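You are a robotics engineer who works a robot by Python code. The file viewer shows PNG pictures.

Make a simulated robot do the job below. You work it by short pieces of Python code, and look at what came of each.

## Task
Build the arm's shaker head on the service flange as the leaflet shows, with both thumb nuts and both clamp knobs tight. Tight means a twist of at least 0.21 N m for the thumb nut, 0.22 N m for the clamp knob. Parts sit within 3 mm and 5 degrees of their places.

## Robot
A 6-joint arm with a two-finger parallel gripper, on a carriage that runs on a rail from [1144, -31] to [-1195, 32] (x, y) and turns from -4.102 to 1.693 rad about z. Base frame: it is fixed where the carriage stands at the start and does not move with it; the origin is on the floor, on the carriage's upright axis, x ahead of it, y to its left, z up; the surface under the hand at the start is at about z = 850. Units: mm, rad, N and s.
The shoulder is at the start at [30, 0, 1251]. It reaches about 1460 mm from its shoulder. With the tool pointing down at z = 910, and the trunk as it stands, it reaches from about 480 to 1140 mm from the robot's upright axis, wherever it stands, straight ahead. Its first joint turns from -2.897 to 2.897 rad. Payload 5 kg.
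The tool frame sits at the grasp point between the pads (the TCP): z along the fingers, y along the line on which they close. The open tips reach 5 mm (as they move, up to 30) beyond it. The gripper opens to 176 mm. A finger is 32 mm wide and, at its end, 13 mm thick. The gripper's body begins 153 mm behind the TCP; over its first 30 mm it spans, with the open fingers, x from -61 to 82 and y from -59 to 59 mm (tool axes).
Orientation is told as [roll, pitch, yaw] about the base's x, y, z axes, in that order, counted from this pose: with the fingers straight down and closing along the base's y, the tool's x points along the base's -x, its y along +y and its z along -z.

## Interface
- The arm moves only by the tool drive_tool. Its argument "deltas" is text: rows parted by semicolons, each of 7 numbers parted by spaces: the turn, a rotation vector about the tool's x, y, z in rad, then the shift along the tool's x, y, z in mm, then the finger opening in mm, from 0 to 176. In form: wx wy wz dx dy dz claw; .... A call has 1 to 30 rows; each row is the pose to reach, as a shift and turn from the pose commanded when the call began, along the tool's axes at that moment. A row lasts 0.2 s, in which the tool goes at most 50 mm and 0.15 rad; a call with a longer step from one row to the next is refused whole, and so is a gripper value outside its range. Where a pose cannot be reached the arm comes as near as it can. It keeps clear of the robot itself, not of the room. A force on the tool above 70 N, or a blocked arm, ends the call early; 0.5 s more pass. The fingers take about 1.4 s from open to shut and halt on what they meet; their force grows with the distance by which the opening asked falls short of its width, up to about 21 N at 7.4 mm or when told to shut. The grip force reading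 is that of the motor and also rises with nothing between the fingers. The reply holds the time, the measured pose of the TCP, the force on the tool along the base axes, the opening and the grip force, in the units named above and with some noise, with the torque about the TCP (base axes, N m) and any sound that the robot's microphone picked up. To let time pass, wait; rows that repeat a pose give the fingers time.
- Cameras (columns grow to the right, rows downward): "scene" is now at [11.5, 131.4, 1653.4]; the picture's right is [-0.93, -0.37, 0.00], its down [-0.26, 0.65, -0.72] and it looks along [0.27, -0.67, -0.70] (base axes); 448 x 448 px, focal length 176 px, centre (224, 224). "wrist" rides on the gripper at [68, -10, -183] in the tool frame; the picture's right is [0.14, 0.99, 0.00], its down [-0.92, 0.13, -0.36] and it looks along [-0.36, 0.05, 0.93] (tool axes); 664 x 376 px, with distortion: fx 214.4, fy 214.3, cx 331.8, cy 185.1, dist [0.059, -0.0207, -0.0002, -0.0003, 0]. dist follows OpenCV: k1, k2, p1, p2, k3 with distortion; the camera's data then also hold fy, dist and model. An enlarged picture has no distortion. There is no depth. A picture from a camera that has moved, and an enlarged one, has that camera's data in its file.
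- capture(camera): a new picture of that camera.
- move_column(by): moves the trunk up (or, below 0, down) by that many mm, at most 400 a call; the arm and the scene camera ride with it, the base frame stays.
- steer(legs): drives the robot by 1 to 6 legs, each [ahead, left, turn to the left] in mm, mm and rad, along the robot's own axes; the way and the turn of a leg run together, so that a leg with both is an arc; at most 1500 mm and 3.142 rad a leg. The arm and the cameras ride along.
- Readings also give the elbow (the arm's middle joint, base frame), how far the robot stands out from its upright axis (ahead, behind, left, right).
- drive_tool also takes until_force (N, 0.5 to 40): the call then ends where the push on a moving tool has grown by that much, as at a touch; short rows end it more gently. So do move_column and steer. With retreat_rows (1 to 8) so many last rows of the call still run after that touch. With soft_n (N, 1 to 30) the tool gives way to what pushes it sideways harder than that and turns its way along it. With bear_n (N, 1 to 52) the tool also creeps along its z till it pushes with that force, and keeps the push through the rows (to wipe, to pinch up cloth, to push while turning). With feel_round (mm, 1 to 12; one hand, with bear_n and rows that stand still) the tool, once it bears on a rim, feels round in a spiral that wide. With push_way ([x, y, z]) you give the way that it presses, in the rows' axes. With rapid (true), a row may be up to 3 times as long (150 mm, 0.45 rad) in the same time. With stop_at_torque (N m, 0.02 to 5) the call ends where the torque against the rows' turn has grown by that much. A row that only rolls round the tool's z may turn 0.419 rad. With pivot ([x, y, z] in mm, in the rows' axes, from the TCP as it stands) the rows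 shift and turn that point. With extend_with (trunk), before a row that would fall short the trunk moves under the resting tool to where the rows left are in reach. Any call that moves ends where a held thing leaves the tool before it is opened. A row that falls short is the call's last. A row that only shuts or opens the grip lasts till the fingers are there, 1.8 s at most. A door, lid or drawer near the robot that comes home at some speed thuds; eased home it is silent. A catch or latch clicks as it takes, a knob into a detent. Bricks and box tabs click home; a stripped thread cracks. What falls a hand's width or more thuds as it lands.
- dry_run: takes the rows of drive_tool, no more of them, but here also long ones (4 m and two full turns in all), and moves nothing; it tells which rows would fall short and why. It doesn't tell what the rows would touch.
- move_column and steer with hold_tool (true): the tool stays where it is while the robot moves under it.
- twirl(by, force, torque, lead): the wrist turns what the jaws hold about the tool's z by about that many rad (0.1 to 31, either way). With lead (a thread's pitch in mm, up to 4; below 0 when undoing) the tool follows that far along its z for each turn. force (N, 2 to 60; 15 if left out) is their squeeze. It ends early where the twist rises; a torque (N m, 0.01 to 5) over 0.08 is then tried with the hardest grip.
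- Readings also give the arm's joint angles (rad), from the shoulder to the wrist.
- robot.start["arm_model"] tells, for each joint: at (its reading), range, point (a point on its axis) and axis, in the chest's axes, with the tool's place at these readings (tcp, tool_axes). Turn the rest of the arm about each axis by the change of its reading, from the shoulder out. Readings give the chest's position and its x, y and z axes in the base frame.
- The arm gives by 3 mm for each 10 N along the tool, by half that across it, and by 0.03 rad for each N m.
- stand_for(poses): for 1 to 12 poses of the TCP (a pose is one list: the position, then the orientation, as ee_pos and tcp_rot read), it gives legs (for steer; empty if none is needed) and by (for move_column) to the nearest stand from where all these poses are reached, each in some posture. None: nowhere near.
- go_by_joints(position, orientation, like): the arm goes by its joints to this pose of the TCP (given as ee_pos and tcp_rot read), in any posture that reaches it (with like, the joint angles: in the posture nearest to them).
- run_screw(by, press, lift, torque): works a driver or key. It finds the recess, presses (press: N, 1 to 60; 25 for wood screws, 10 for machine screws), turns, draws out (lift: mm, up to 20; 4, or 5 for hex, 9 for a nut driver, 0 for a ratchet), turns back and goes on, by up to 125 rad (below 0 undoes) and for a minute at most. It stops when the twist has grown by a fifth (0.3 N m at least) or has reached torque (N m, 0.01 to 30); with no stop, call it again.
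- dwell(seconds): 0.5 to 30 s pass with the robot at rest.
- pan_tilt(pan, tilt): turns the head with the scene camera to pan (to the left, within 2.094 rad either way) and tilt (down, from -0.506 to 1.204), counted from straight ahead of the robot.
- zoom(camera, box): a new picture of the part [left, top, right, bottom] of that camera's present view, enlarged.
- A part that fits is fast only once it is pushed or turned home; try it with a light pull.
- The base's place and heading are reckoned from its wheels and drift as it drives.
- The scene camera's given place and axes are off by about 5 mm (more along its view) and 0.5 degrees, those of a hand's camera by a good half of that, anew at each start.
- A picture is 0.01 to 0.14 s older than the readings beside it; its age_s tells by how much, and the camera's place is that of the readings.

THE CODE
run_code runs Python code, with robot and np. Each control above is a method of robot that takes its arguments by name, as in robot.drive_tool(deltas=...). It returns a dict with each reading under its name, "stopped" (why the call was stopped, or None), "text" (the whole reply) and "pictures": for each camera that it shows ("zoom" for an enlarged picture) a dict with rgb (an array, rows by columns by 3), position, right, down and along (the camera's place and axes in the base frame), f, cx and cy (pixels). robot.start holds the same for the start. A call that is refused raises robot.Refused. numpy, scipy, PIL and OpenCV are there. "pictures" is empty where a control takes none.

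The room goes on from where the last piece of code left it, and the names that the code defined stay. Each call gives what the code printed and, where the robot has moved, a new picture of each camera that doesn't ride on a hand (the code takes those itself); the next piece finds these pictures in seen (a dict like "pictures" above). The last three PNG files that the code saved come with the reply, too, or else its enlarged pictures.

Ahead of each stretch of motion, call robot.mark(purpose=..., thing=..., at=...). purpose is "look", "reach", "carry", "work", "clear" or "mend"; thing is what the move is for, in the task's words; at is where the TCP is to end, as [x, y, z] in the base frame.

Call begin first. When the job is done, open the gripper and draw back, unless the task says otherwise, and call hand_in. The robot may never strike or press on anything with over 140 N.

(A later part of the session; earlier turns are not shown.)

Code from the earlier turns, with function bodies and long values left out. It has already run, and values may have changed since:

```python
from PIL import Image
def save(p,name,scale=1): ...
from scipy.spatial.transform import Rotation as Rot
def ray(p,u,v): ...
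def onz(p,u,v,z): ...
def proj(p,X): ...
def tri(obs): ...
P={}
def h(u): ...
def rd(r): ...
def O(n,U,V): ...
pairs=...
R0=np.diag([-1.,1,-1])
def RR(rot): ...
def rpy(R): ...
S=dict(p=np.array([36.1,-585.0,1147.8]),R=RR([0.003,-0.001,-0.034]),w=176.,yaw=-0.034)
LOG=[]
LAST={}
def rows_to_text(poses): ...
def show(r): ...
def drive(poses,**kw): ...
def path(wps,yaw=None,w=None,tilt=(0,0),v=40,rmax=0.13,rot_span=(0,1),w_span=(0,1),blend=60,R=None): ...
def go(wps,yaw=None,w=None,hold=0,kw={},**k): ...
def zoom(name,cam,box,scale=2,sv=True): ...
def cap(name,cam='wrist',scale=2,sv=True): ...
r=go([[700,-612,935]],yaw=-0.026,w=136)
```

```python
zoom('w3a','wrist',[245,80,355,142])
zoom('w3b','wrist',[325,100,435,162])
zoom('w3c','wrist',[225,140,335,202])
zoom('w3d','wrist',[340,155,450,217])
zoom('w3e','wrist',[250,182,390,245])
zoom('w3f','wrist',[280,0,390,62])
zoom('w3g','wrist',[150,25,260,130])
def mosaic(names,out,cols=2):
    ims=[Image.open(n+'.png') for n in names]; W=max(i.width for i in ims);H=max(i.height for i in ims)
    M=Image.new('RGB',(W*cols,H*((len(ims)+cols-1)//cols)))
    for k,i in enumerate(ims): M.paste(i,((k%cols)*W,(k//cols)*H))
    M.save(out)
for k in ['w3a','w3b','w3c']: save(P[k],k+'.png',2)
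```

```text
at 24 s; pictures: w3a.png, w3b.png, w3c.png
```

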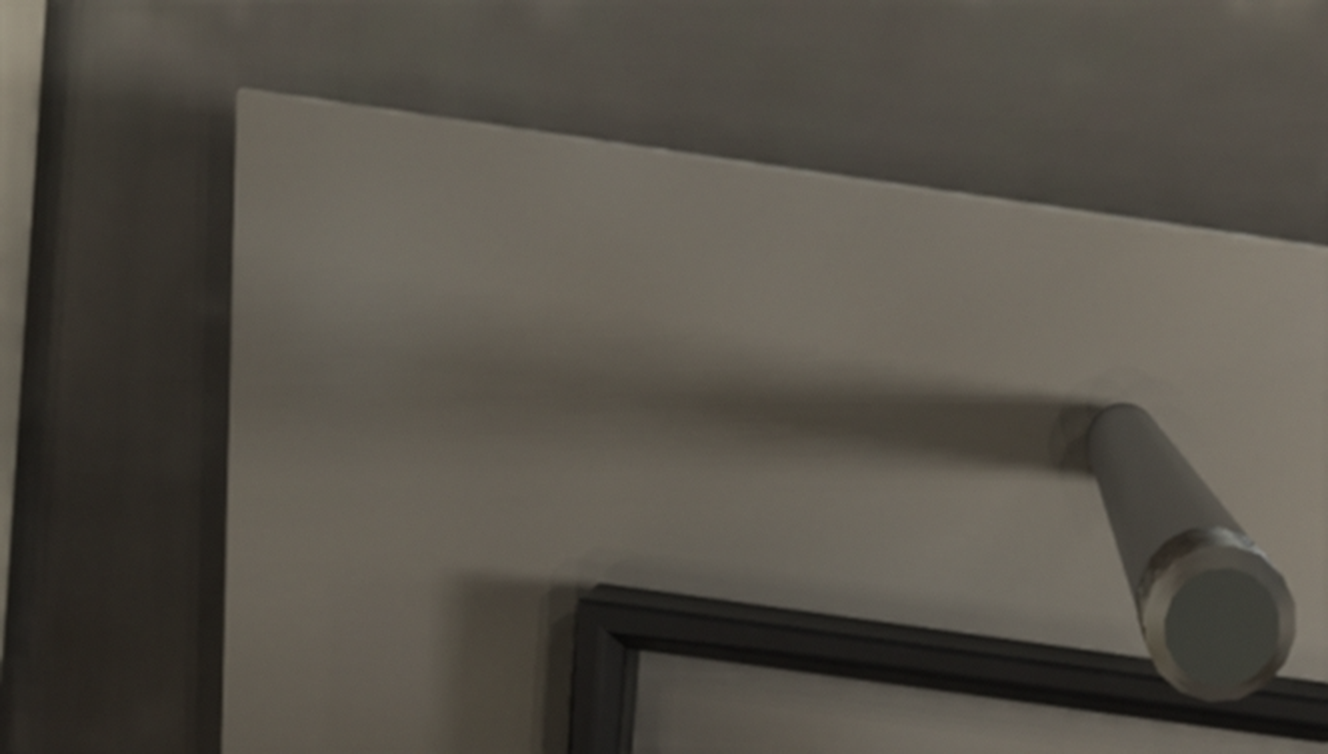

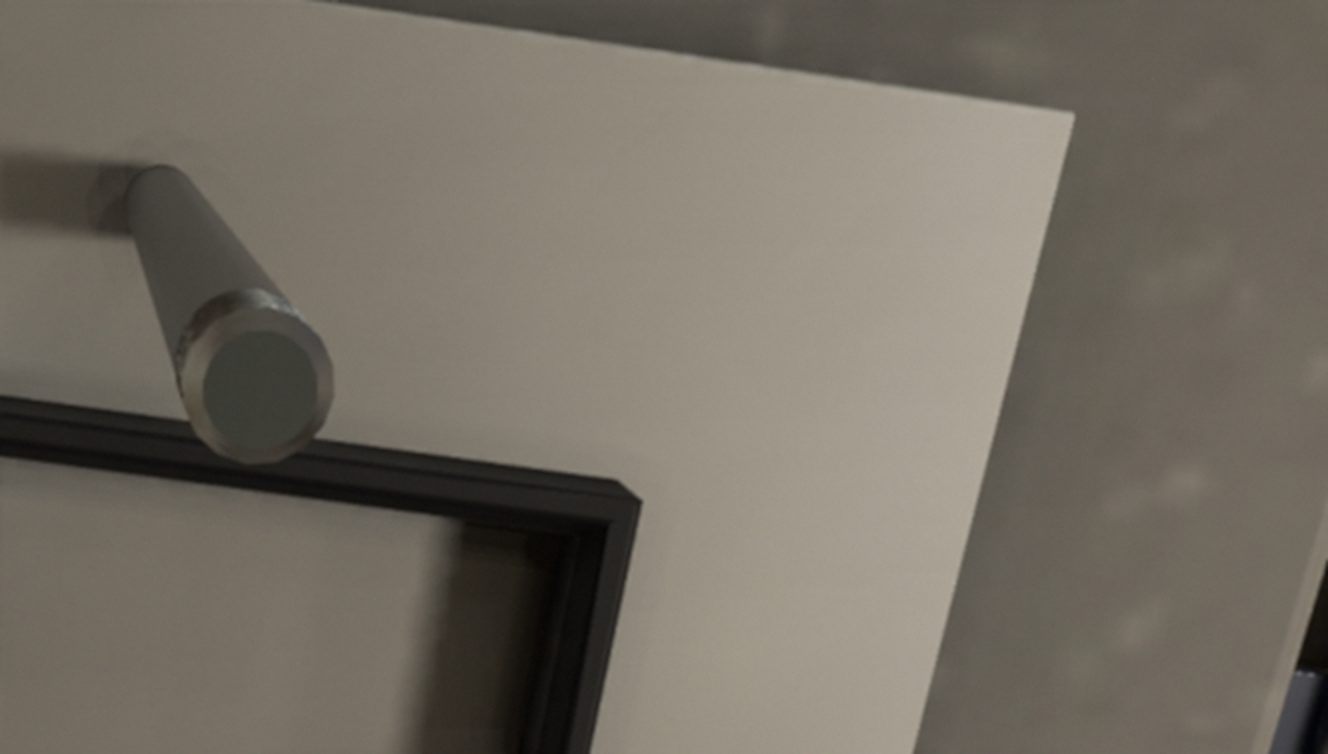

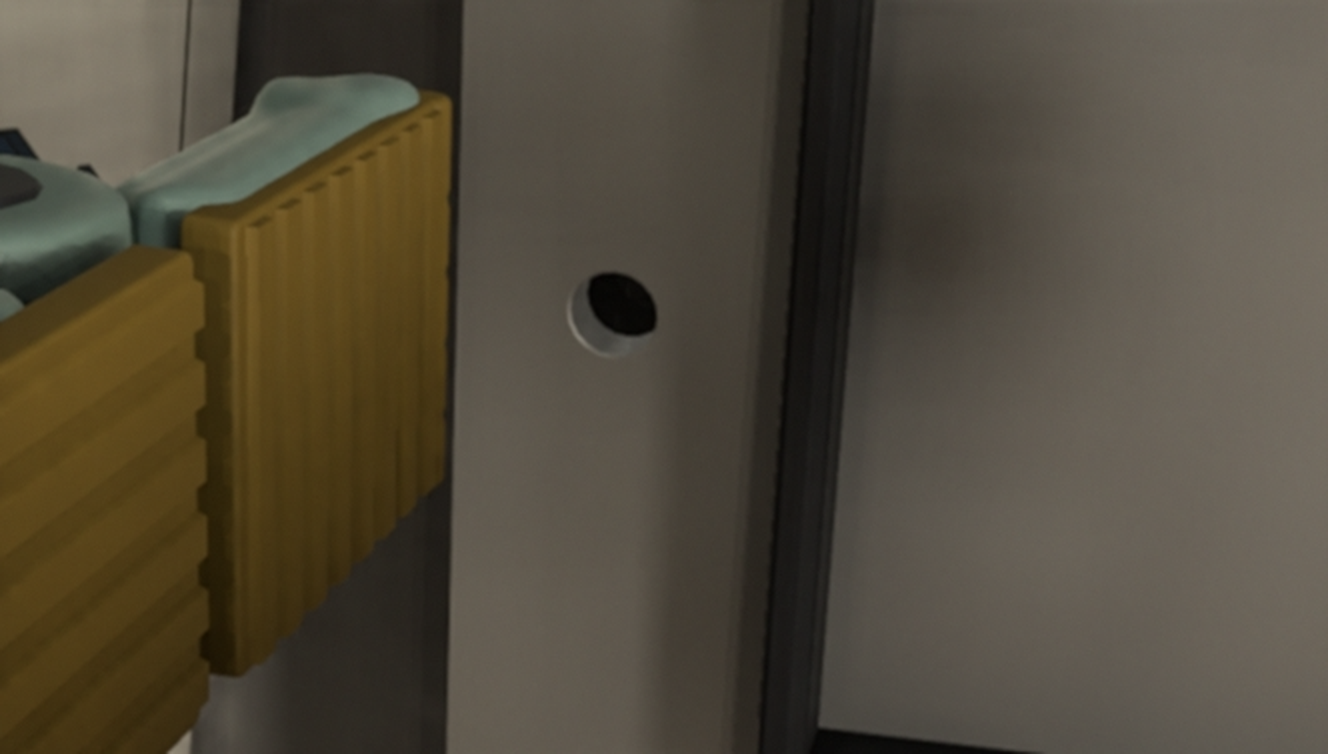

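View /workdir/runs/start0/w3d.png

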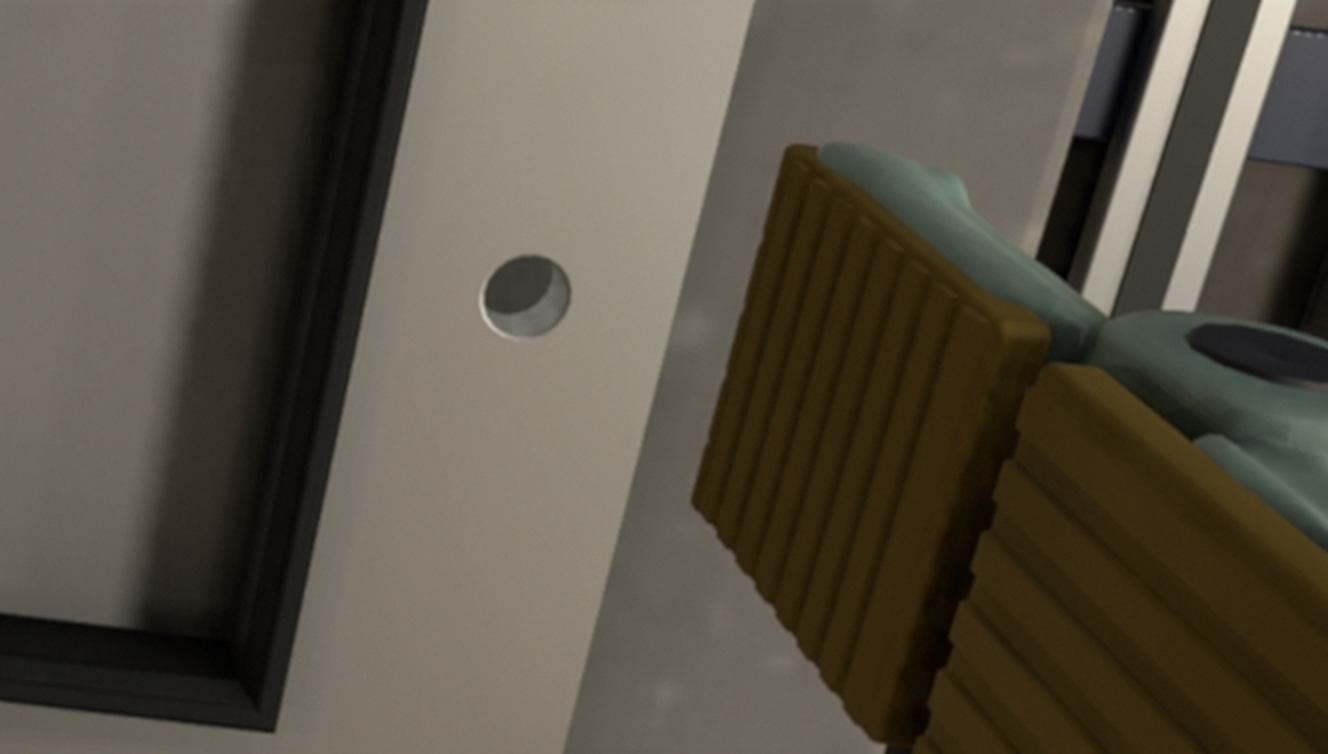

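View /workdir/runs/start0/w3e.png

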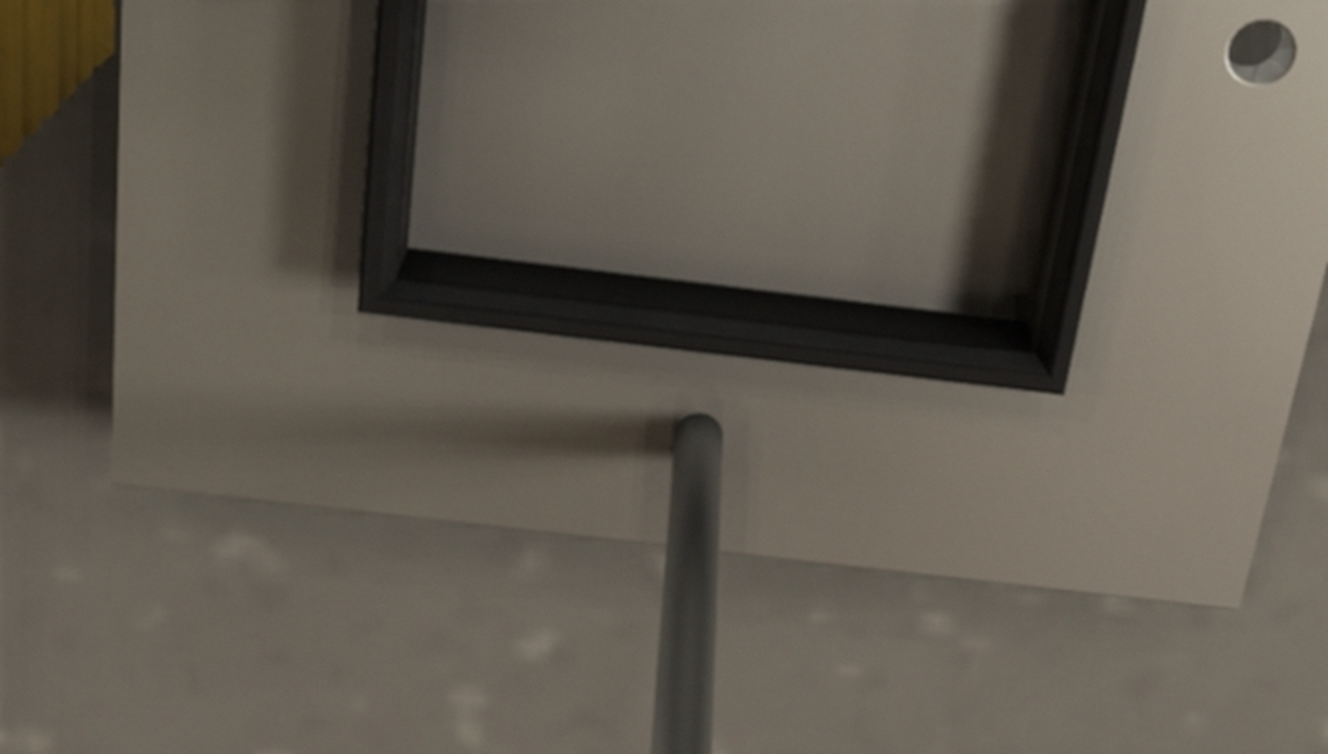

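View /workdir/runs/start0/w2d.png

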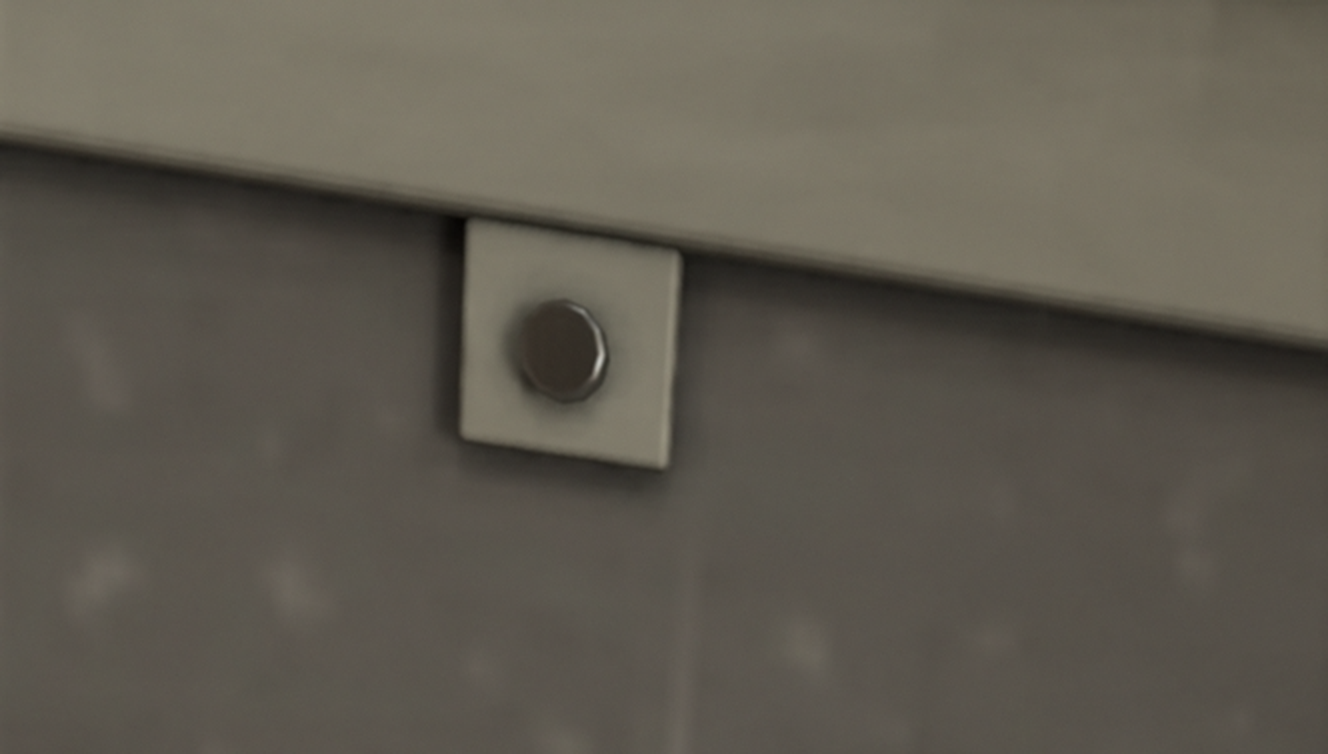

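View /workdir/runs/start0/w2f.png

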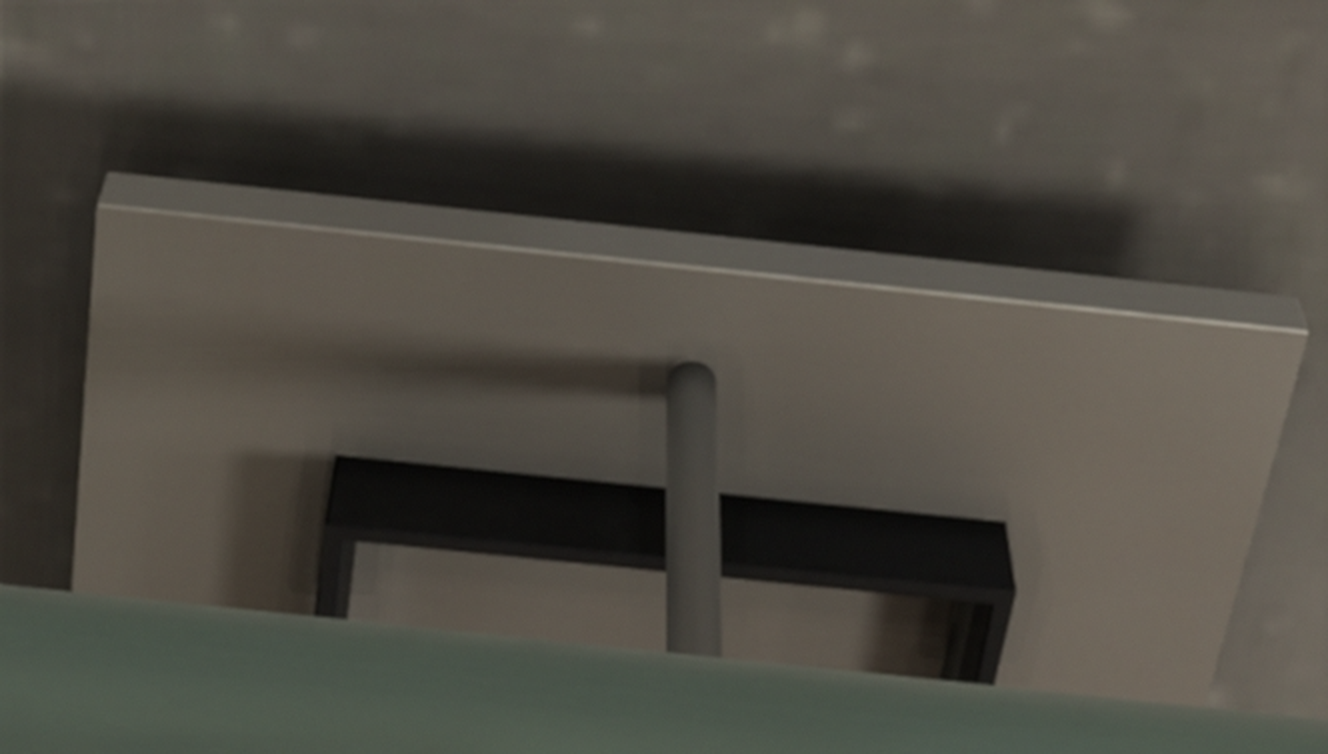

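View /workdir/runs/start0/w1c.png

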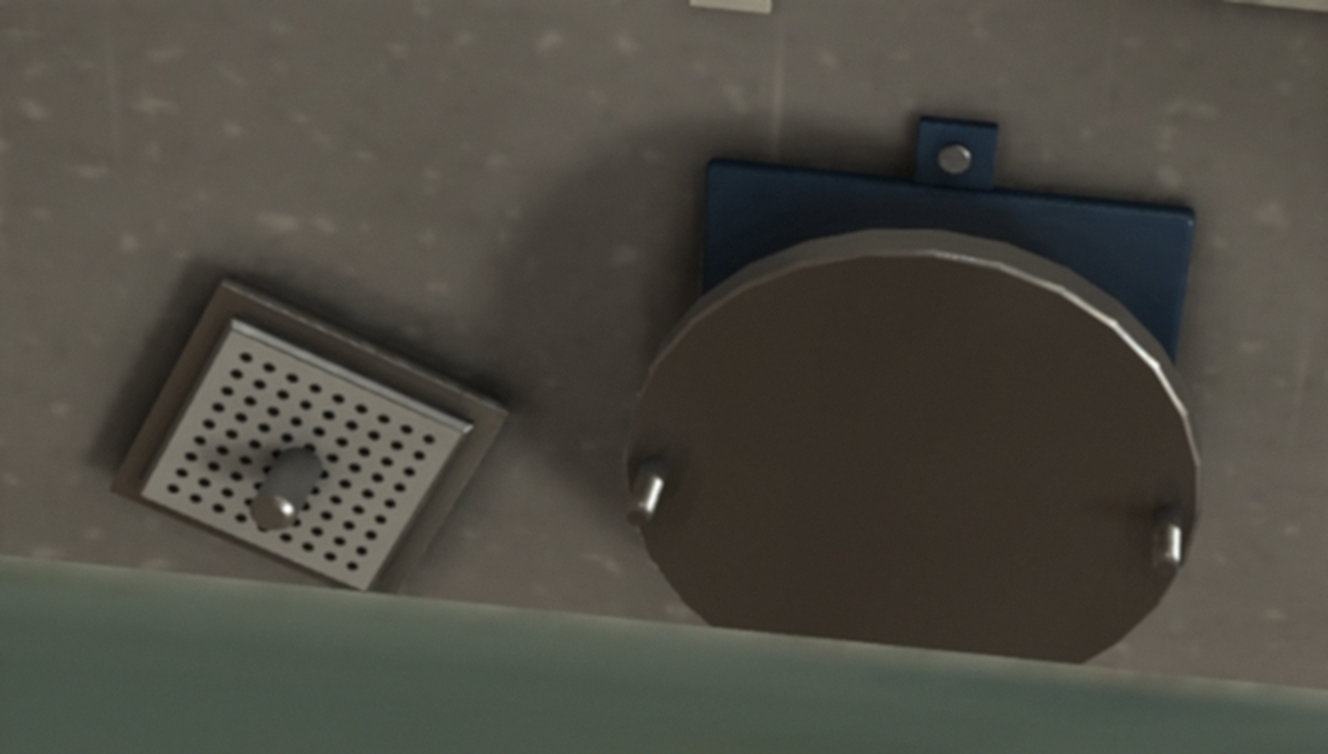

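```python
for k in ['w1L','w2e','w3f']: save(P[k],k+'.png',2)
```

```text
at 24 s; pictures: w1L.png, w2e.png, w3f.png
```

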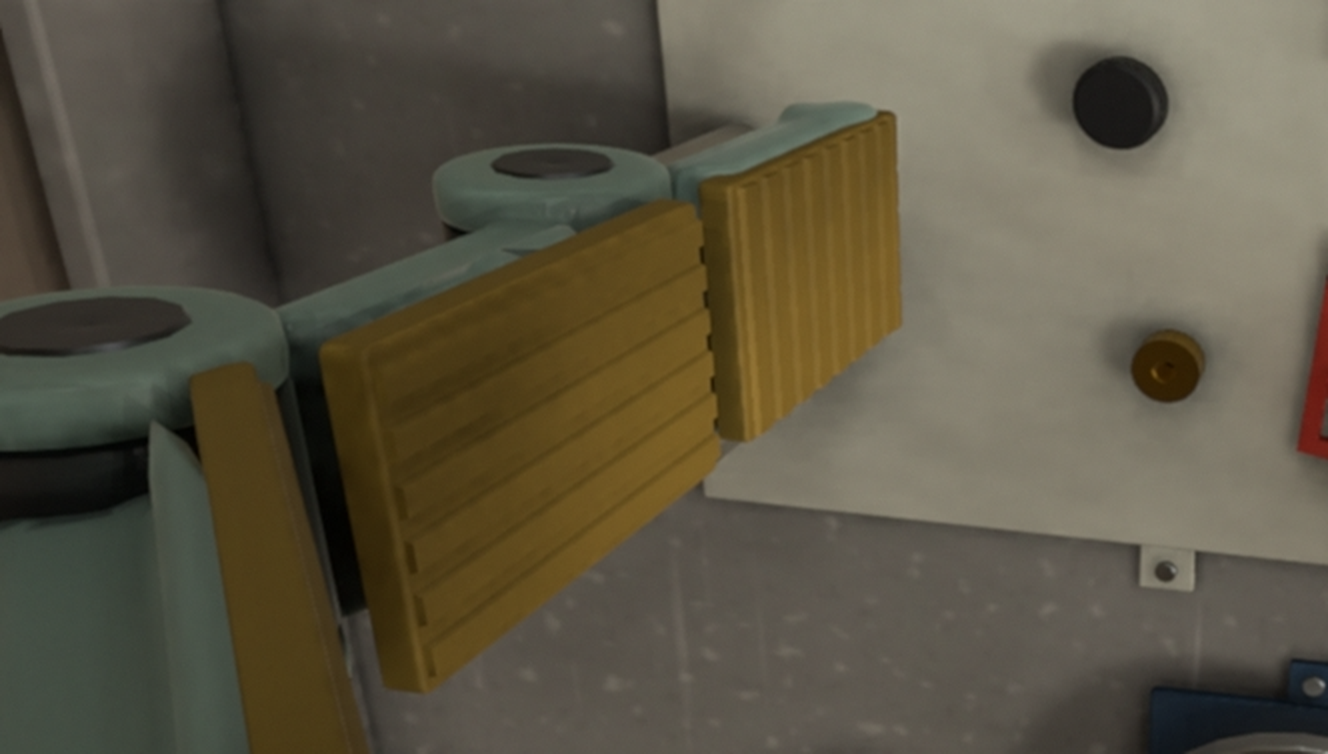

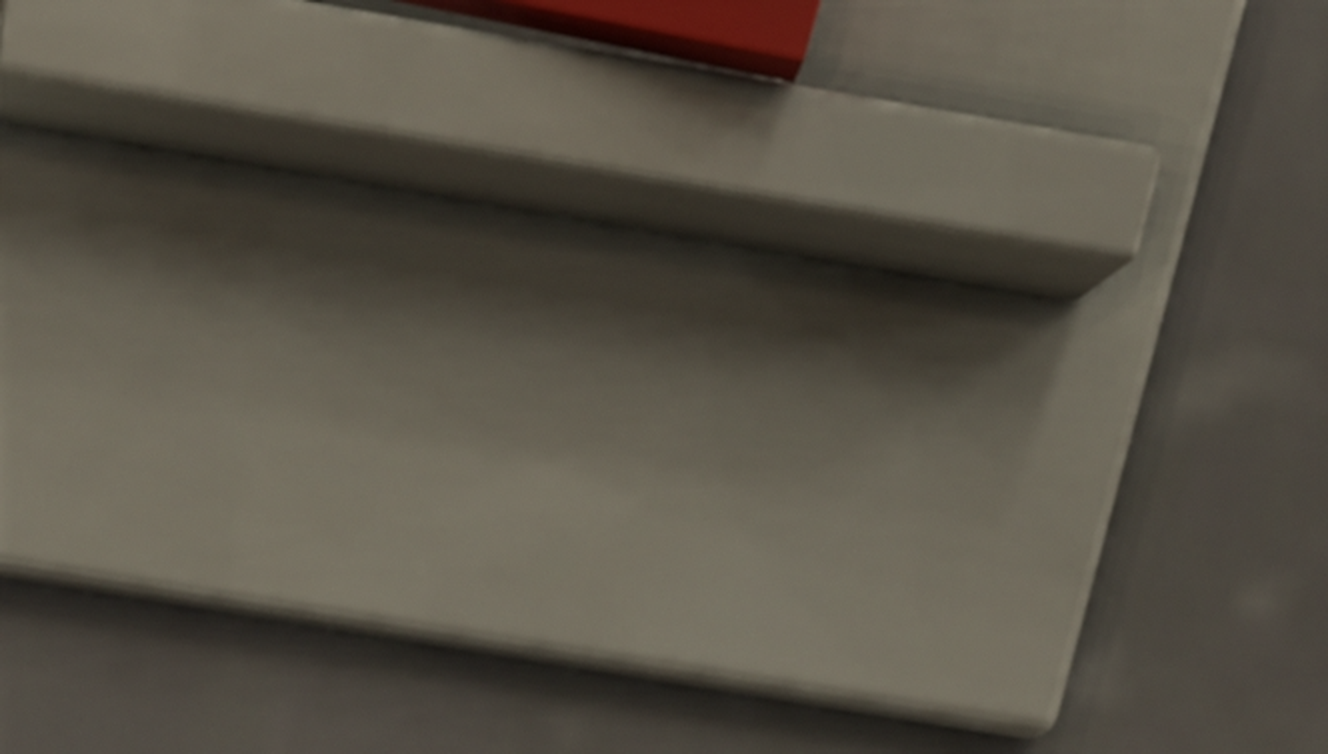

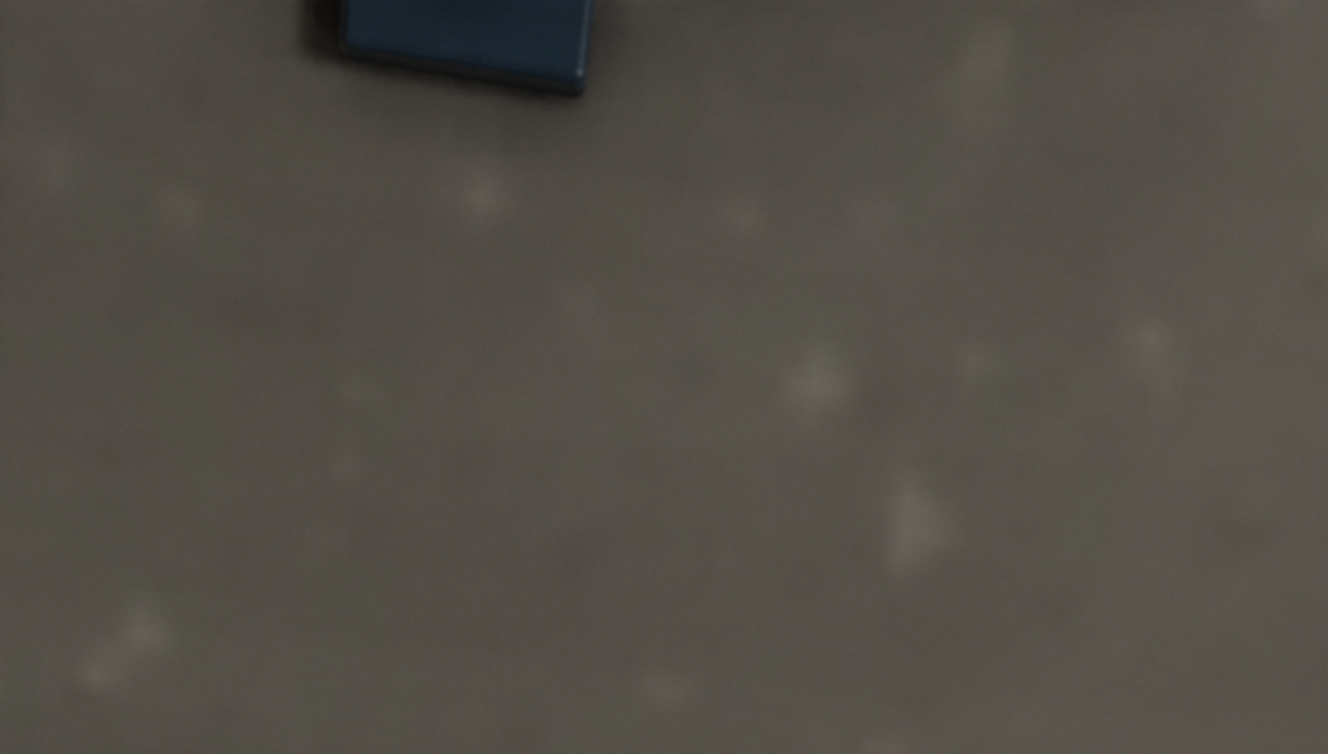

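```python
from scipy.optimize import least_squares
Rm0=np.array([[0.1368,0.9906,0.0],[-0.9231,0.1274,-0.3629],[-0.3595,0.0498,0.9319]]).T  # cam axes in tool
u_,_,vt_=np.linalg.svd(Rm0); Rm0=u_@vt_
tm0=np.array([67.6,-9.6,-183.2])
def camR(p):
    M=np.stack([p['right'],p['down'],p['along']],1).astype(float); u,_,vt=np.linalg.svd(M); return u@vt
def toolpose(p):
    R=camR(p)@Rm0.T; return np.asarray(p['position'])-R@tm0, R
for k in ['w1','w2','w3']:
    t,R=toolpose(P[k]); print(k,t,rpy(R))
for k in ['s1a','s1b','s1c','s1d']: P[k]['log']=-1
CAL=dict(w=np.zeros(6),s=np.zeros(6))
def corr(p,cal=None):
    cal=cal or CAL
    c=cal['w'] if p['cam']=='wrist' else cal['s']
    R=camR(p); q=dict(p); R2=R@Rot.from_rotvec(c[:3]).as_matrix()
    q['position']=np.asarray(p['position'])+R@c[3:]; q['right'],q['down'],q['along']=R2.T
    return q
OBS={k:list(v) for k,v in pairs.items()}
for k in ['knobA','knobB','cap','board1','board3']: OBS.pop(k)
OBS['screwL']+=[('w2d',561,351),('w1L',1165,571),('s1c',1104,634)]
OBS['board2']=[('s1d',232,1270),('w1b',852,750),('w2e',1055,727)]
OBS.update(
 studF=[('w2b',803,477),('w1c',636,516),('s1c',698,540),('s2a',516,740)],
 studN=[('w2c',428,411),('w1c',1165,564),('s1c',751,930),('s2a',568,1129)],
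 plFR=[('s1b',840,423),('w3a',238,88),('w2f',97,206)],
 plNR=[('s1b',831,951),('w3b',1076,114),('w2f',1309,332)],
 plNL=[('s1b',127,1016),('w3e',1240,607)],
 plFL=[('s1b',216,475),('w3e',108,483)],
 holeF=[('s1b',525,493),('w3c',612,314),('s3a',737,825)],
 holeN=[('s1b',484,925),('w3d',525,297),('w3e',1261,52),('s3a',700,1225)],
 rodR=[('s1b',669,365),('w3a',1223,627),('w3b',260,389),('s3a',872,708)],
 seatFR=[('s1b',690,512),('w3a',577,600),('w2f',326,522)],
 seatNR=[('s1b',680,812),('w3b',642,500),('w2f',1016,588)],
 seatNL=[('s1b',290,847),('w3d',275,731),('w3e',1064,394)],
 seatFL=[('s1b',333,541),('w3e',359,311)],
 svh1=[('s1c',639,345),('w1c',245,357)],
 svh2=[('s1c',585,465),('w1c',429,439)],
 svh3=[('s1c',423,424),('w1c',352,566)],
 svh4=[('s1c',485,306),('w1c',173,489)],
 svk=[('s1c',533,346),('w1c',270,515)],
)
# tool-fixed points: name, sx, sy, kind, opening
FING=[('w2b',745,340,1,-1,'t',136),('w2b',739,726,-1,-1,'t',136),('w2c',728,329,1,1,'t',136),('w2c',635,684,-1,1,'t',136),
('w3c',451,97,1,-1,'t',136),('w3c',444,480,-1,-1,'t',136),('w3d',785,148,1,1,'t',136),('w3d',692,501,-1,1,'t',136),
('w3c',240,216,1,-1,'b',136),('w3c',243,674,-1,-1,'b',136),('w3d',1000,321,1,1,'b',136),('w3d',872,741,-1,1,'b',136),
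('w1R',426,84,1,1,'t',176),('w1R',369,262,-1,1,'t',176),('w1L',896,113,1,-1,'t',176),('w1L',902,326,-1,-1,'t',176),
('w1R',572,180,1,1,'b',176),('w1R',494,395,-1,1,'b',176),('w1L',737,182,1,-1,'b',176),('w1L',749,439,-1,-1,'b',176),
('s2a',526,600,-1,-1,'t',136),('s3a',818,667,1,-1,'t',136),('s3a',716,675,-1,-1,'t',136)]
SCR=[('s2a',518,273,-1,0),('s2a',803,254,1,0),('s2a',519,468,-1,1),('s2a',786,449,1,1),('s3a',357,449,-1,0),('s3a',633,428,1,0),('s3a',434,614,-1,1),('s3a',693,594,1,1)]
TP={-1:toolpose(P['w1']),0:toolpose(P['w2']),1:toolpose(P['w3'])}
def BA(verbose=True,extra=None):
    names=list(OBS); ws=sorted({f[6] for f in FING})
    X0=[tri([(corr(P[n]),U/P[n]['scale'],V/P[n]['scale']) for n,U,V in OBS[k]])[0] for k in names]
    x0=np.r_[CAL['w'],CAL['s'],15.5,38,0,36,59,-240,-160,[20]*len(ws),np.ravel(X0)]
    o=19+len(ws)
    def res(x,lab=None):
        cal=dict(w=x[:6],s=x[6:12]); C={}
        def c(n):
            if n not in C: C[n]=corr(P[n],cal)
            return C[n]
        out=[]
        def add(tag,n,X,U,V,sg):
            e=(proj(c(n),X)[0]*P[n]['scale']-[U,V]); out.extend(e/sg)
            if lab is not None: lab.append((tag,n,e.round(1)))
        XX=x[o:].reshape(-1,3)
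        for k,X in zip(names,XX):
            for n,U,V in OBS[k]: add(k,n,X,U,V,2.0)
        for n,U,V,sx,sy,kd,w in FING:
            t,R=TP[P[n]['log']]; z=x[19+ws.index(w)]-(x[13] if kd=='b' else 0)
            add('f%d%d%s%d'%(sx,sy,kd,w),n,t+R@[sx*x[12],sy*(w/2+x[14]),z],U,V,3.0)
        for n,U,V,sx,lo in SCR:
            t,R=TP[P[n]['log']]; add('scr',n,t+R@[sx*x[15],x[16],x[17+lo]],U,V,1.5)
        out.extend(x[:3]/0.005); out.extend(x[3:6]/3); out.extend(x[6:9]/0.009); out.extend(x[9:12]/6)
        out.append(x[14]/0.7); out.append((x[19+ws.index(176)]-5)/0.7)
        if extra: out.extend(extra(dict(zip(names,XX))))
        return np.array(out)
    s=least_squares(res,x0,loss='soft_l1',x_scale='jac'); x=s.x
    CAL['w'],CAL['s']=x[:6].copy(),x[6:12].copy()
    lab=[];res(x,lab)
    cov=np.linalg.pinv(s.jac.T@s.jac); sd=np.sqrt(np.diag(cov))
    XW=dict(zip(names,x[o:].reshape(-1,3)))
    print('wrist',x[:3]*1000,x[3:6],'sd',sd[:3]*1000,sd[3:6]);print('scene',x[6:9]*1000,x[9:12],'fing',x[12:19],dict(zip(ws,x[19:o].round(1))),'cost',s.cost,len(lab))
    if verbose:
        for k,d in zip(names,sd[o:].reshape(-1,3)): print(k,XW[k].round(1),d.round(1))
    print([l for l in lab if np.abs(l[2]).max()>4])
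    return XW
XW=BA()
```

```text
w1 [  36.601 -583.481 1147.147] [ 0.004 -0.002 -0.033]
w2 [ 421.152 -633.671  965.076] [ 0.005  0.001 -0.027]
w3 [ 700.763 -610.777  934.759] [ 0.005  0.004 -0.027]
wrist [0.104 0.139 2.933] [-0.685  2.177  2.035] sd [1.396 1.521 1.085] [0.371 0.422 1.129]
scene [3.218 3.527 3.74 ] [  2.189   2.969 -10.884] fing [  15.761   41.506    0.396   30.845   61.467 -226.347 -167.658] {136: np.float64(18.6), 176: np.float64(5.0)} cost 59.8372716319387 113
screwR [-106.  -697.6  801.4] [0.9 1.  2.2]
screwL [ 298.7 -708.7  801.9] [0.5 0.5 1.5]
nutB [-117.3 -770.1  811.5] [1.  1.2 2.3]
nutA [ 194.7 -706.   819. ] [0.8 1.1 1.9]
spB [ -48.2 -849.7  934.9] [0.7 1.3 2.2]
spA [  22.2 -851.3  935.4] [0.6 1.1 1.9]
lidh1 [ -56.6 -568.9  825.2] [0.9 0.9 1.9]
lidh2 [  95.5 -572.9  826.5] [0.8 0.9 1.8]
spout [  20.2 -570.9  855.1] [0.8 0.9 1.8]
g1 [ 230.7 -652.3  806.9] [0.8 1.1 1.9]
g2 [ 133.4 -641.1  807.4] [0.9 1.1 2. ]
g3 [ 143.9 -547.   822.7] [0.9 1.  1.9]
g4 [ 240.9 -557.1  821.8] [0.8 0.9 1.7]
board2 [ 291.3 -508.1  802.5] [0.5 0.5 1.4]
studF [ 437.  -718.5  866. ] [0.6 0.5 1.9]
studN [ 440.9 -565.8  867.4] [0.4 0.3 1.2]
plFR [ 628.8 -701.1  826. ] [0.4 0.3 1.2]
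plNR [ 634.  -513.   825.7] [0.4 0.3 1.2]
plNL [ 829.  -518.2  826.5] [0.7 0.4 1.4]
plFL [ 826.3 -707.7  823.8] [1.1 0.7 2.1]
holeF [ 727.4 -686.2  825.9] [0.6 0.5 1.8]
holeN [ 731.3 -533.8  826.3] [0.4 0.3 1.3]
rodR [ 653.  -608.   979.3] [0.3 0.2 1.3]
seatFR [ 674.  -662.6  839.1] [0.4 0.4 1.2]
seatNR [ 676.5 -554.4  839.3] [0.5 0.3 1.4]
seatNL [ 783.9 -557.5  841.4] [0.6 0.3 1.4]
seatFL [ 782.  -665.2  839.7] [0.8 0.5 1.8]
svh1 [ 439.8 -853.3  812.5] [0.8 1.  1.7]
svh2 [ 465.5 -797.7  813.6] [0.8 0.9 1.6]
svh3 [ 520.2 -824.5  813.6] [0.8 0.9 1.7]
svh4 [ 493.4 -879.   813.8] [0.9 1.  1.7]
svk [ 479.2 -838.3  834.9] [0.9 1.  1.7]
[('studF', 's1c', array([-3.4, -7.5])), ('studF', 's2a', array([-2.4, -7.9])), ('seatNR', 's1b', array([-7.8,  4.8])), ('f-1-1t136', 'w2b', array([-2. , -6.1])), ('f11t136', 'w2c', array([ 4. , -4.6])), ('f-1-1t136', 'w3c', array([-4.2, -2.9])), ('f11t136', 'w3d', array([ 6.4, -5.2])), ('f1-1b136', 'w3c', array([ 8.9, 14.6])), ('f-1-1b136', 'w3c', array([ 9.9, 13. ])), ('f11b136', 'w3d', array([-6. ,  2.5])), ('f-11b136', 'w3d', array([-7. ,  4.6])), ('f11t176', 'w1R', array([ 1. , -4.2])), ('f-11b176', 'w1R', array([-4.3,  3.2])), ('f1-1b176', 'w1L', array([-0. ,  6.3])), ('f-1-1b176', 'w1L', array([6.4, 6.6]))]
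at 24 s; pictures: none, as the robot has not moved
```

```python
OBS['studF']=[('w2b',803,477),('w1c',636,516)]
OBS['seatNR']=OBS['seatNR'][1:]
FING=[f for f in FING if f[5]=='t']
def same(X,ks,ax=2,sg=0.3):
    m=np.mean([X[k][ax] for k in ks]); return [(X[k][ax]-m)/sg for k in ks]
def extra(X):
    return same(X,['studF','studN'])+same(X,['plFR','plNR','plNL','plFL','holeF','holeN'])+same(X,['seatFR','seatNR','seatNL','seatFL'])+same(X,['svh1','svh2','svh3','svh4'])+same(X,['screwR','screwL'])+same(X,['lidh1','lidh2'])+same(X,['spA','spB'])
XW=BA(extra=extra)
def tipz(w): return 30-(101.8-np.sqrt(101.8**2-(w/2-21.2)**2))
ERR=dict(dp=np.zeros(3),dr=np.zeros(3))
def tcp(upd=True,pr=True):
    p=robot.capture(camera='wrist')['pictures']['wrist']; t,R=toolpose(p); TP[len(LOG)-1]=(t,R)
    dp=t-S['p']; dr=Rot.from_matrix(R@S['R'].T).as_rotvec()
    if upd: ERR['dp'],ERR['dr']=dp,dr
    if pr: print('  actual',t.round(2),rpy(R).round(4),'err',dp.round(2),dr.round(4))
    return t,R
def goa(wps,yaw=None,w=None,tilt=(0,0),**k):
    yaw_c=(S['yaw'] if yaw is None else yaw-ERR['dr'][2])
    r=go([np.array(x,float)-ERR['dp'] for x in wps],yaw=yaw_c,w=w,tilt=np.array(tilt)-ERR['dr'][:2],**k); return r
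tcp()
pc=(XW['holeF']+XW['holeN'])/2; d=XW['holeN']-XW['holeF']; print('plate',pc,-np.arctan2(d[0],d[1]),np.linalg.norm(d))
fc=(XW['studF']+XW['studN'])/2; d=XW['studN']-XW['studF']; print('flange',fc,-np.arctan2(d[0],d[1]),np.linalg.norm(d))
robot.mark(purpose='reach',thing='base plate of the shaker head',at=[729,-610,853])
r=goa([[pc[0],pc[1],895],[pc[0],pc[1],pc[2]+2.5+tipz(108)]],yaw=-0.0265,w=124,v=25)
tcp(); cap('w4'); zoom('s4a','scene',[138,205,212,279],3)
```

```text
code14:82: RuntimeWarning: invalid value encountered in sqrt
  cov=np.linalg.pinv(s.jac.T@s.jac); sd=np.sqrt(np.diag(cov))
wrist [-2.038  0.817  3.168] [-0.813  1.407  2.363] sd [1.14  1.279 0.888] [0.32  0.384 1.105]
scene [4.28  3.632 3.964] [  2.139   4.255 -10.588] fing [  15.749  222.132    0.075   30.846   61.667 -225.76  -167.121] {136: np.float64(18.7), 176: np.float64(5.0)} cost 20.084337399861532 102
screwR [-105.3 -696.9  802.1] [0.8 0.8 1.4]
screwL [ 299.  -708.3  802.2] [0.5 0.4 1.4]
nutB [-116.5 -769.2  812.4] [0.9 1.1 2.3]
nutA [ 194.9 -705.5  819.3] [0.8 1.1 1.8]
spB [ -47.9 -848.7  935.4] [0.6 1.  1.7]
spA [  22.4 -850.7  935.5] [0.6 1.  1.7]
lidh1 [ -55.9 -568.4  825.9] [0.8 0.8 1.6]
lidh2 [  95.7 -572.8  826. ] [0.8 0.8 1.6]
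spout [  20.5 -570.6  855. ] [0.8 0.8 1.7]
g1 [ 230.9 -651.9  807.3] [0.8 1.  1.8]
g2 [ 133.7 -640.7  807.7] [0.8 1.1 1.9]
g3 [ 144.2 -546.6  822.8] [0.8 0.9 1.8]
g4 [ 241.2 -556.7  822.1] [0.7 0.9 1.7]
board2 [ 291.5 -508.1  802.3] [0.5 0.4 1.3]
studF [ 436.6 -718.1  867.4] [0.4 0.3 1.2]
studN [ 440.9 -565.7  867.3] [0.4 0.3 1.2]
plFR [ 628.8 -700.8  825.9] [0.4 0.3 1.1]
plNR [ 634.  -513.1  825.9] [0.4 0.3 1.2]
plNL [ 829.2 -518.1  826. ] [0.5 0.4 1.2]
plFL [ 824.9 -706.8  825.8] [0.6 0.4 1.2]
holeF [ 727.3 -686.   825.9] [0.4 0.3 1.2]
holeN [ 731.3 -533.8  826. ] [0.4 0.3 1.2]
rodR [ 652.7 -608.   978.7] [0.3 0.2 1.3]
seatFR [ 673.9 -662.4  839.4] [0.4 0.4 1.2]
seatNR [ 676.6 -554.3  839.4] [0.4 0.2 1.2]
seatNL [ 784.7 -557.1  839.6] [0.5 0.3 1.2]
seatFL [ 781.9 -665.1  839.5] [0.5 0.3 1.2]
svh1 [ 439.5 -852.2  814.1] [0.9 0.8 1.4]
svh2 [ 465.6 -797.2  814.1] [0.7 0.7 1.4]
svh3 [ 520.3 -824.   814.1] [0.8 0.8 1.4]
svh4 [ 493.5 -878.6  814.2] [0.8 0.8 1.4]
svk [ 479.1 -837.7  835.5] [0.9 1.  1.7]
[('seatNL', 's1b', array([-0.7,  4.4]))]
  actual [ 700.76 -610.78  934.76] [ 0.005  0.004 -0.027] err [ 0.76  1.22 -0.24] [ 0.005  0.004 -0.001]
plate [ 729.294 -609.9    825.945] -0.026209701830390564 152.3483925360213
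flange [ 438.742 -641.923  867.318] -0.027715095186794273 152.4504676761021
t 25.7 stop None | ee [727.8, -609.9, 853.8] [-0.002, 0.0, -0.029] | cmd [ 728.5 -611.1  853.3] [-0.005 -0.004 -0.026] | F [0.2, -0.3, 0.0] T [0.01, 0.0, -0.03] | w 123.8 0.1
    joints allow a turn about the tool's z of: [3.84, -2.094]
  actual [ 727.43 -609.76  852.77] [-0.003  0.002 -0.028] err [-1.1   1.36 -0.49] [ 0.002  0.006 -0.002]
at 26 s; pictures: scene, w4.png, s4a.png
```

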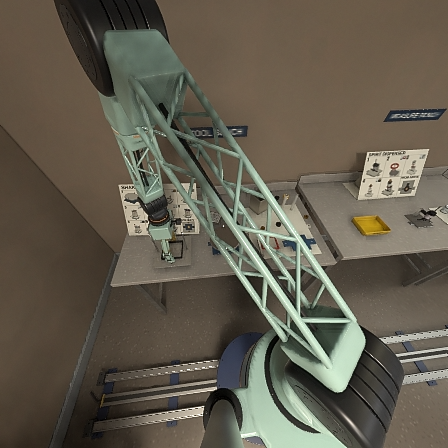

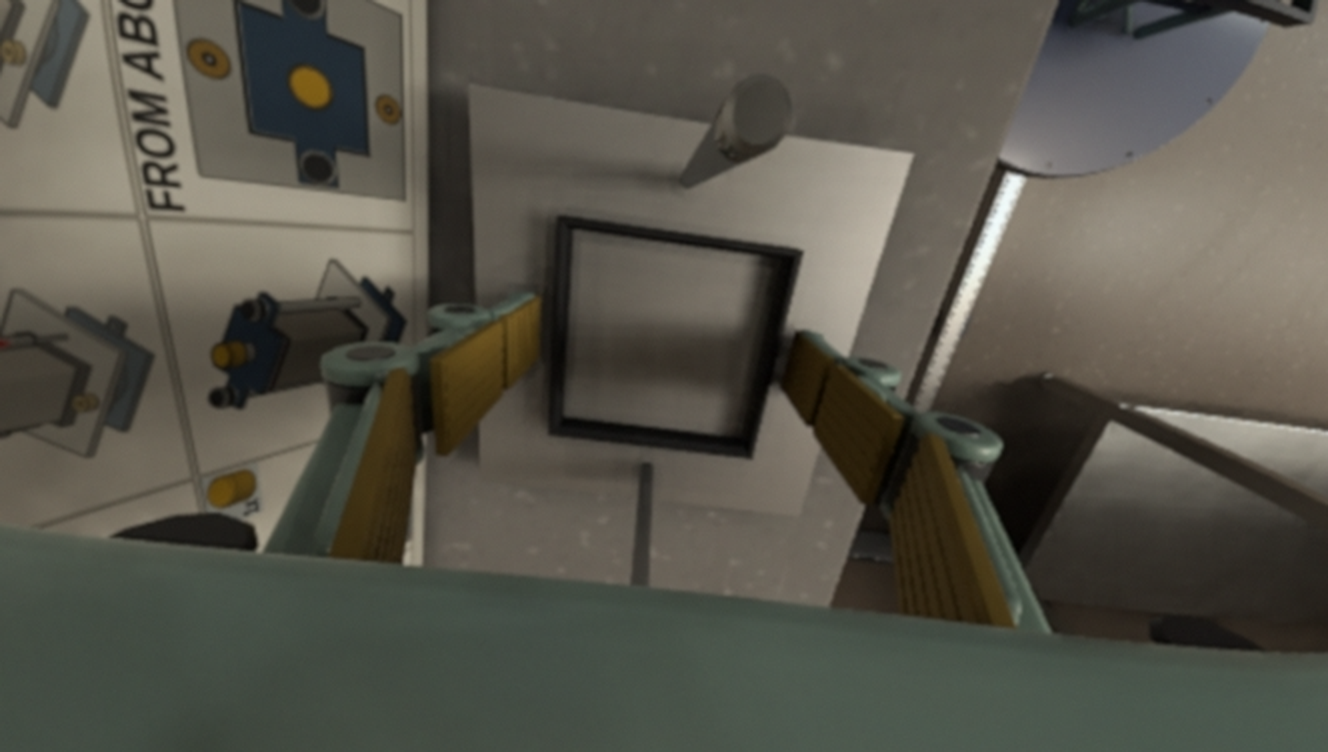

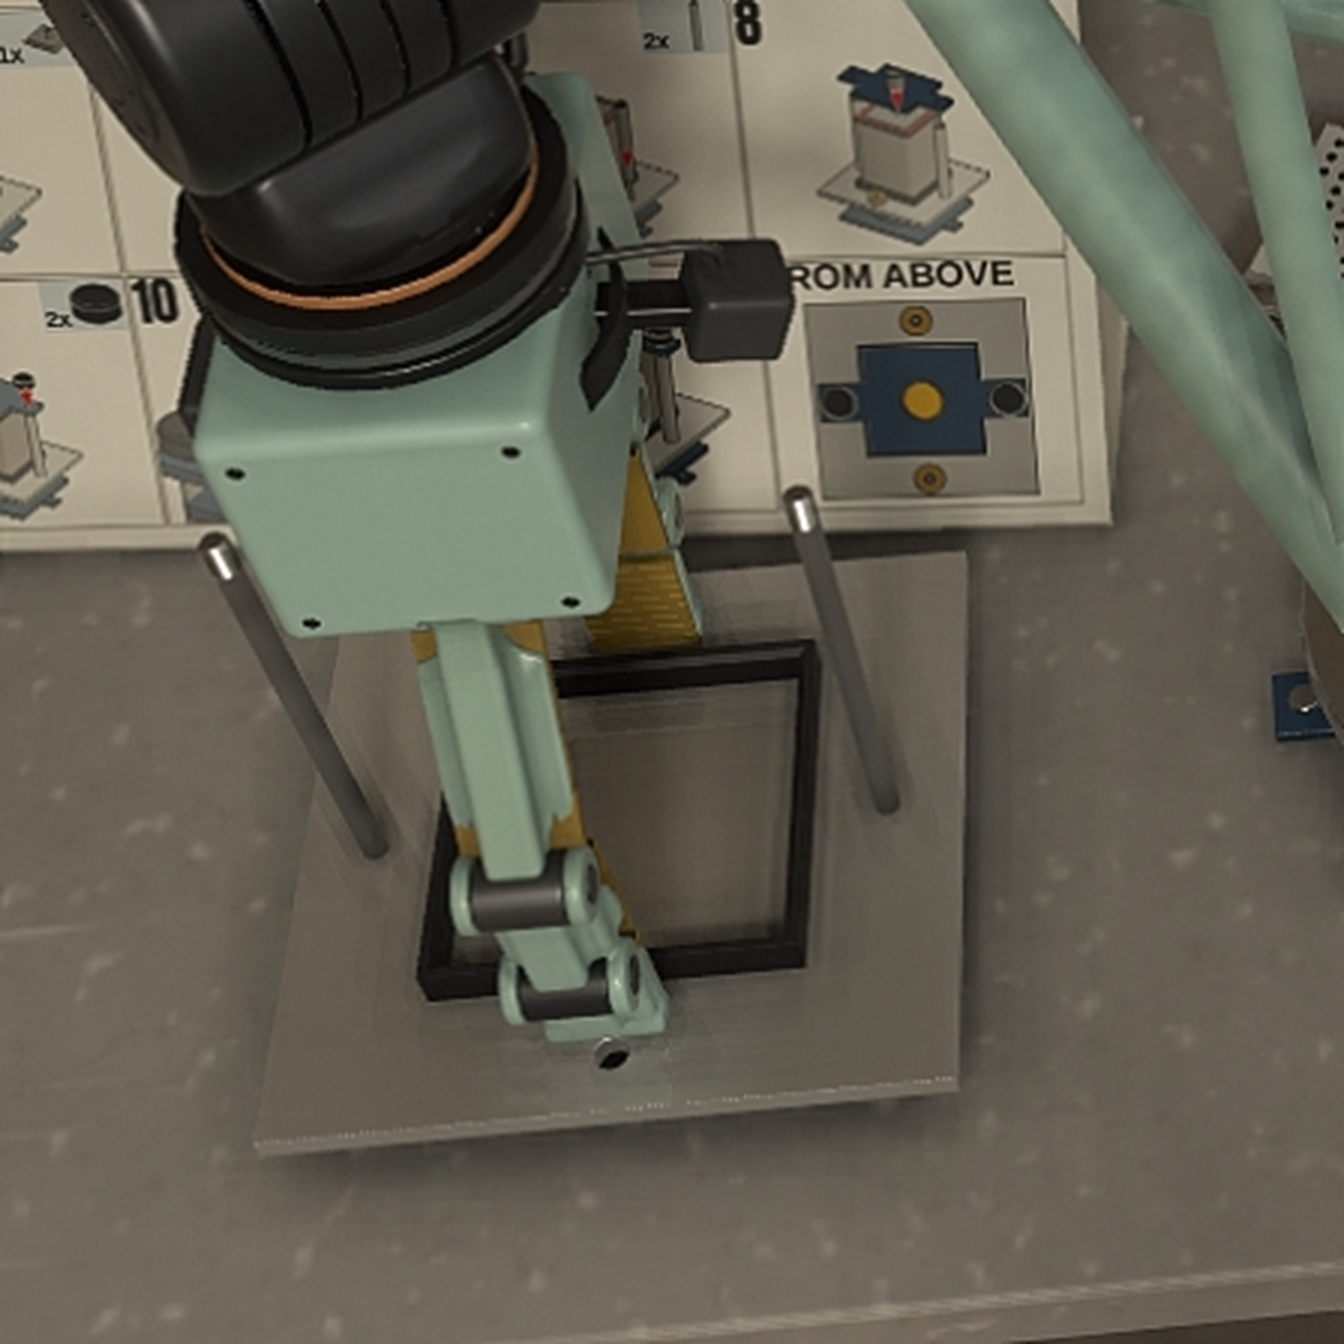

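```python
tcp()
def zoomat(name,X,cam='wrist',half=None,scale=2,sv=True):
    p=corr(cap('_tmp',cam,sv=False)); u,v=proj(p,X)[0]
    if cam=='wrist':
        hw=half or 55; hh=hw*0.565; u=np.clip(u,hw,664-hw); v=np.clip(v,hh,376-hh)
    else: hw=hh=half or 37
    return zoom(name,cam,[u-hw,v-hh,u+hw,v+hh],scale,sv)
zoom('w4a','wrist',[222,35,362,114]); zoom('w4b','wrist',[335,60,475,139]); zoom('w4c','wrist',[262,170,402,249])
for n in ['w4a','w4b','w4c']:
    for k in ['plFR','plNR','seatFR','seatNR','seatNL','seatFL','rodR']:
        uv=proj(corr(P[n]),XW[k])[0]*2
        if 0<uv[0]<1328 and 0<uv[1]<754: print(n,k,uv.round(1))
```

```text
actual [ 727.43 -609.76  852.77] [-0.003  0.002 -0.028] err [-1.1   1.36 -0.49] [ 0.002  0.006 -0.002]
w4a plFR [124.8  93.4]
w4a seatFR [526.1 697.1]
w4b plNR [1150.4  182.1]
w4b seatNR [644.4 629.8]
w4c seatNL [1084.8  583.8]
w4c seatFL [111.6 470.9]
at 26 s; pictures: w4a.png, w4b.png, w4c.png
```

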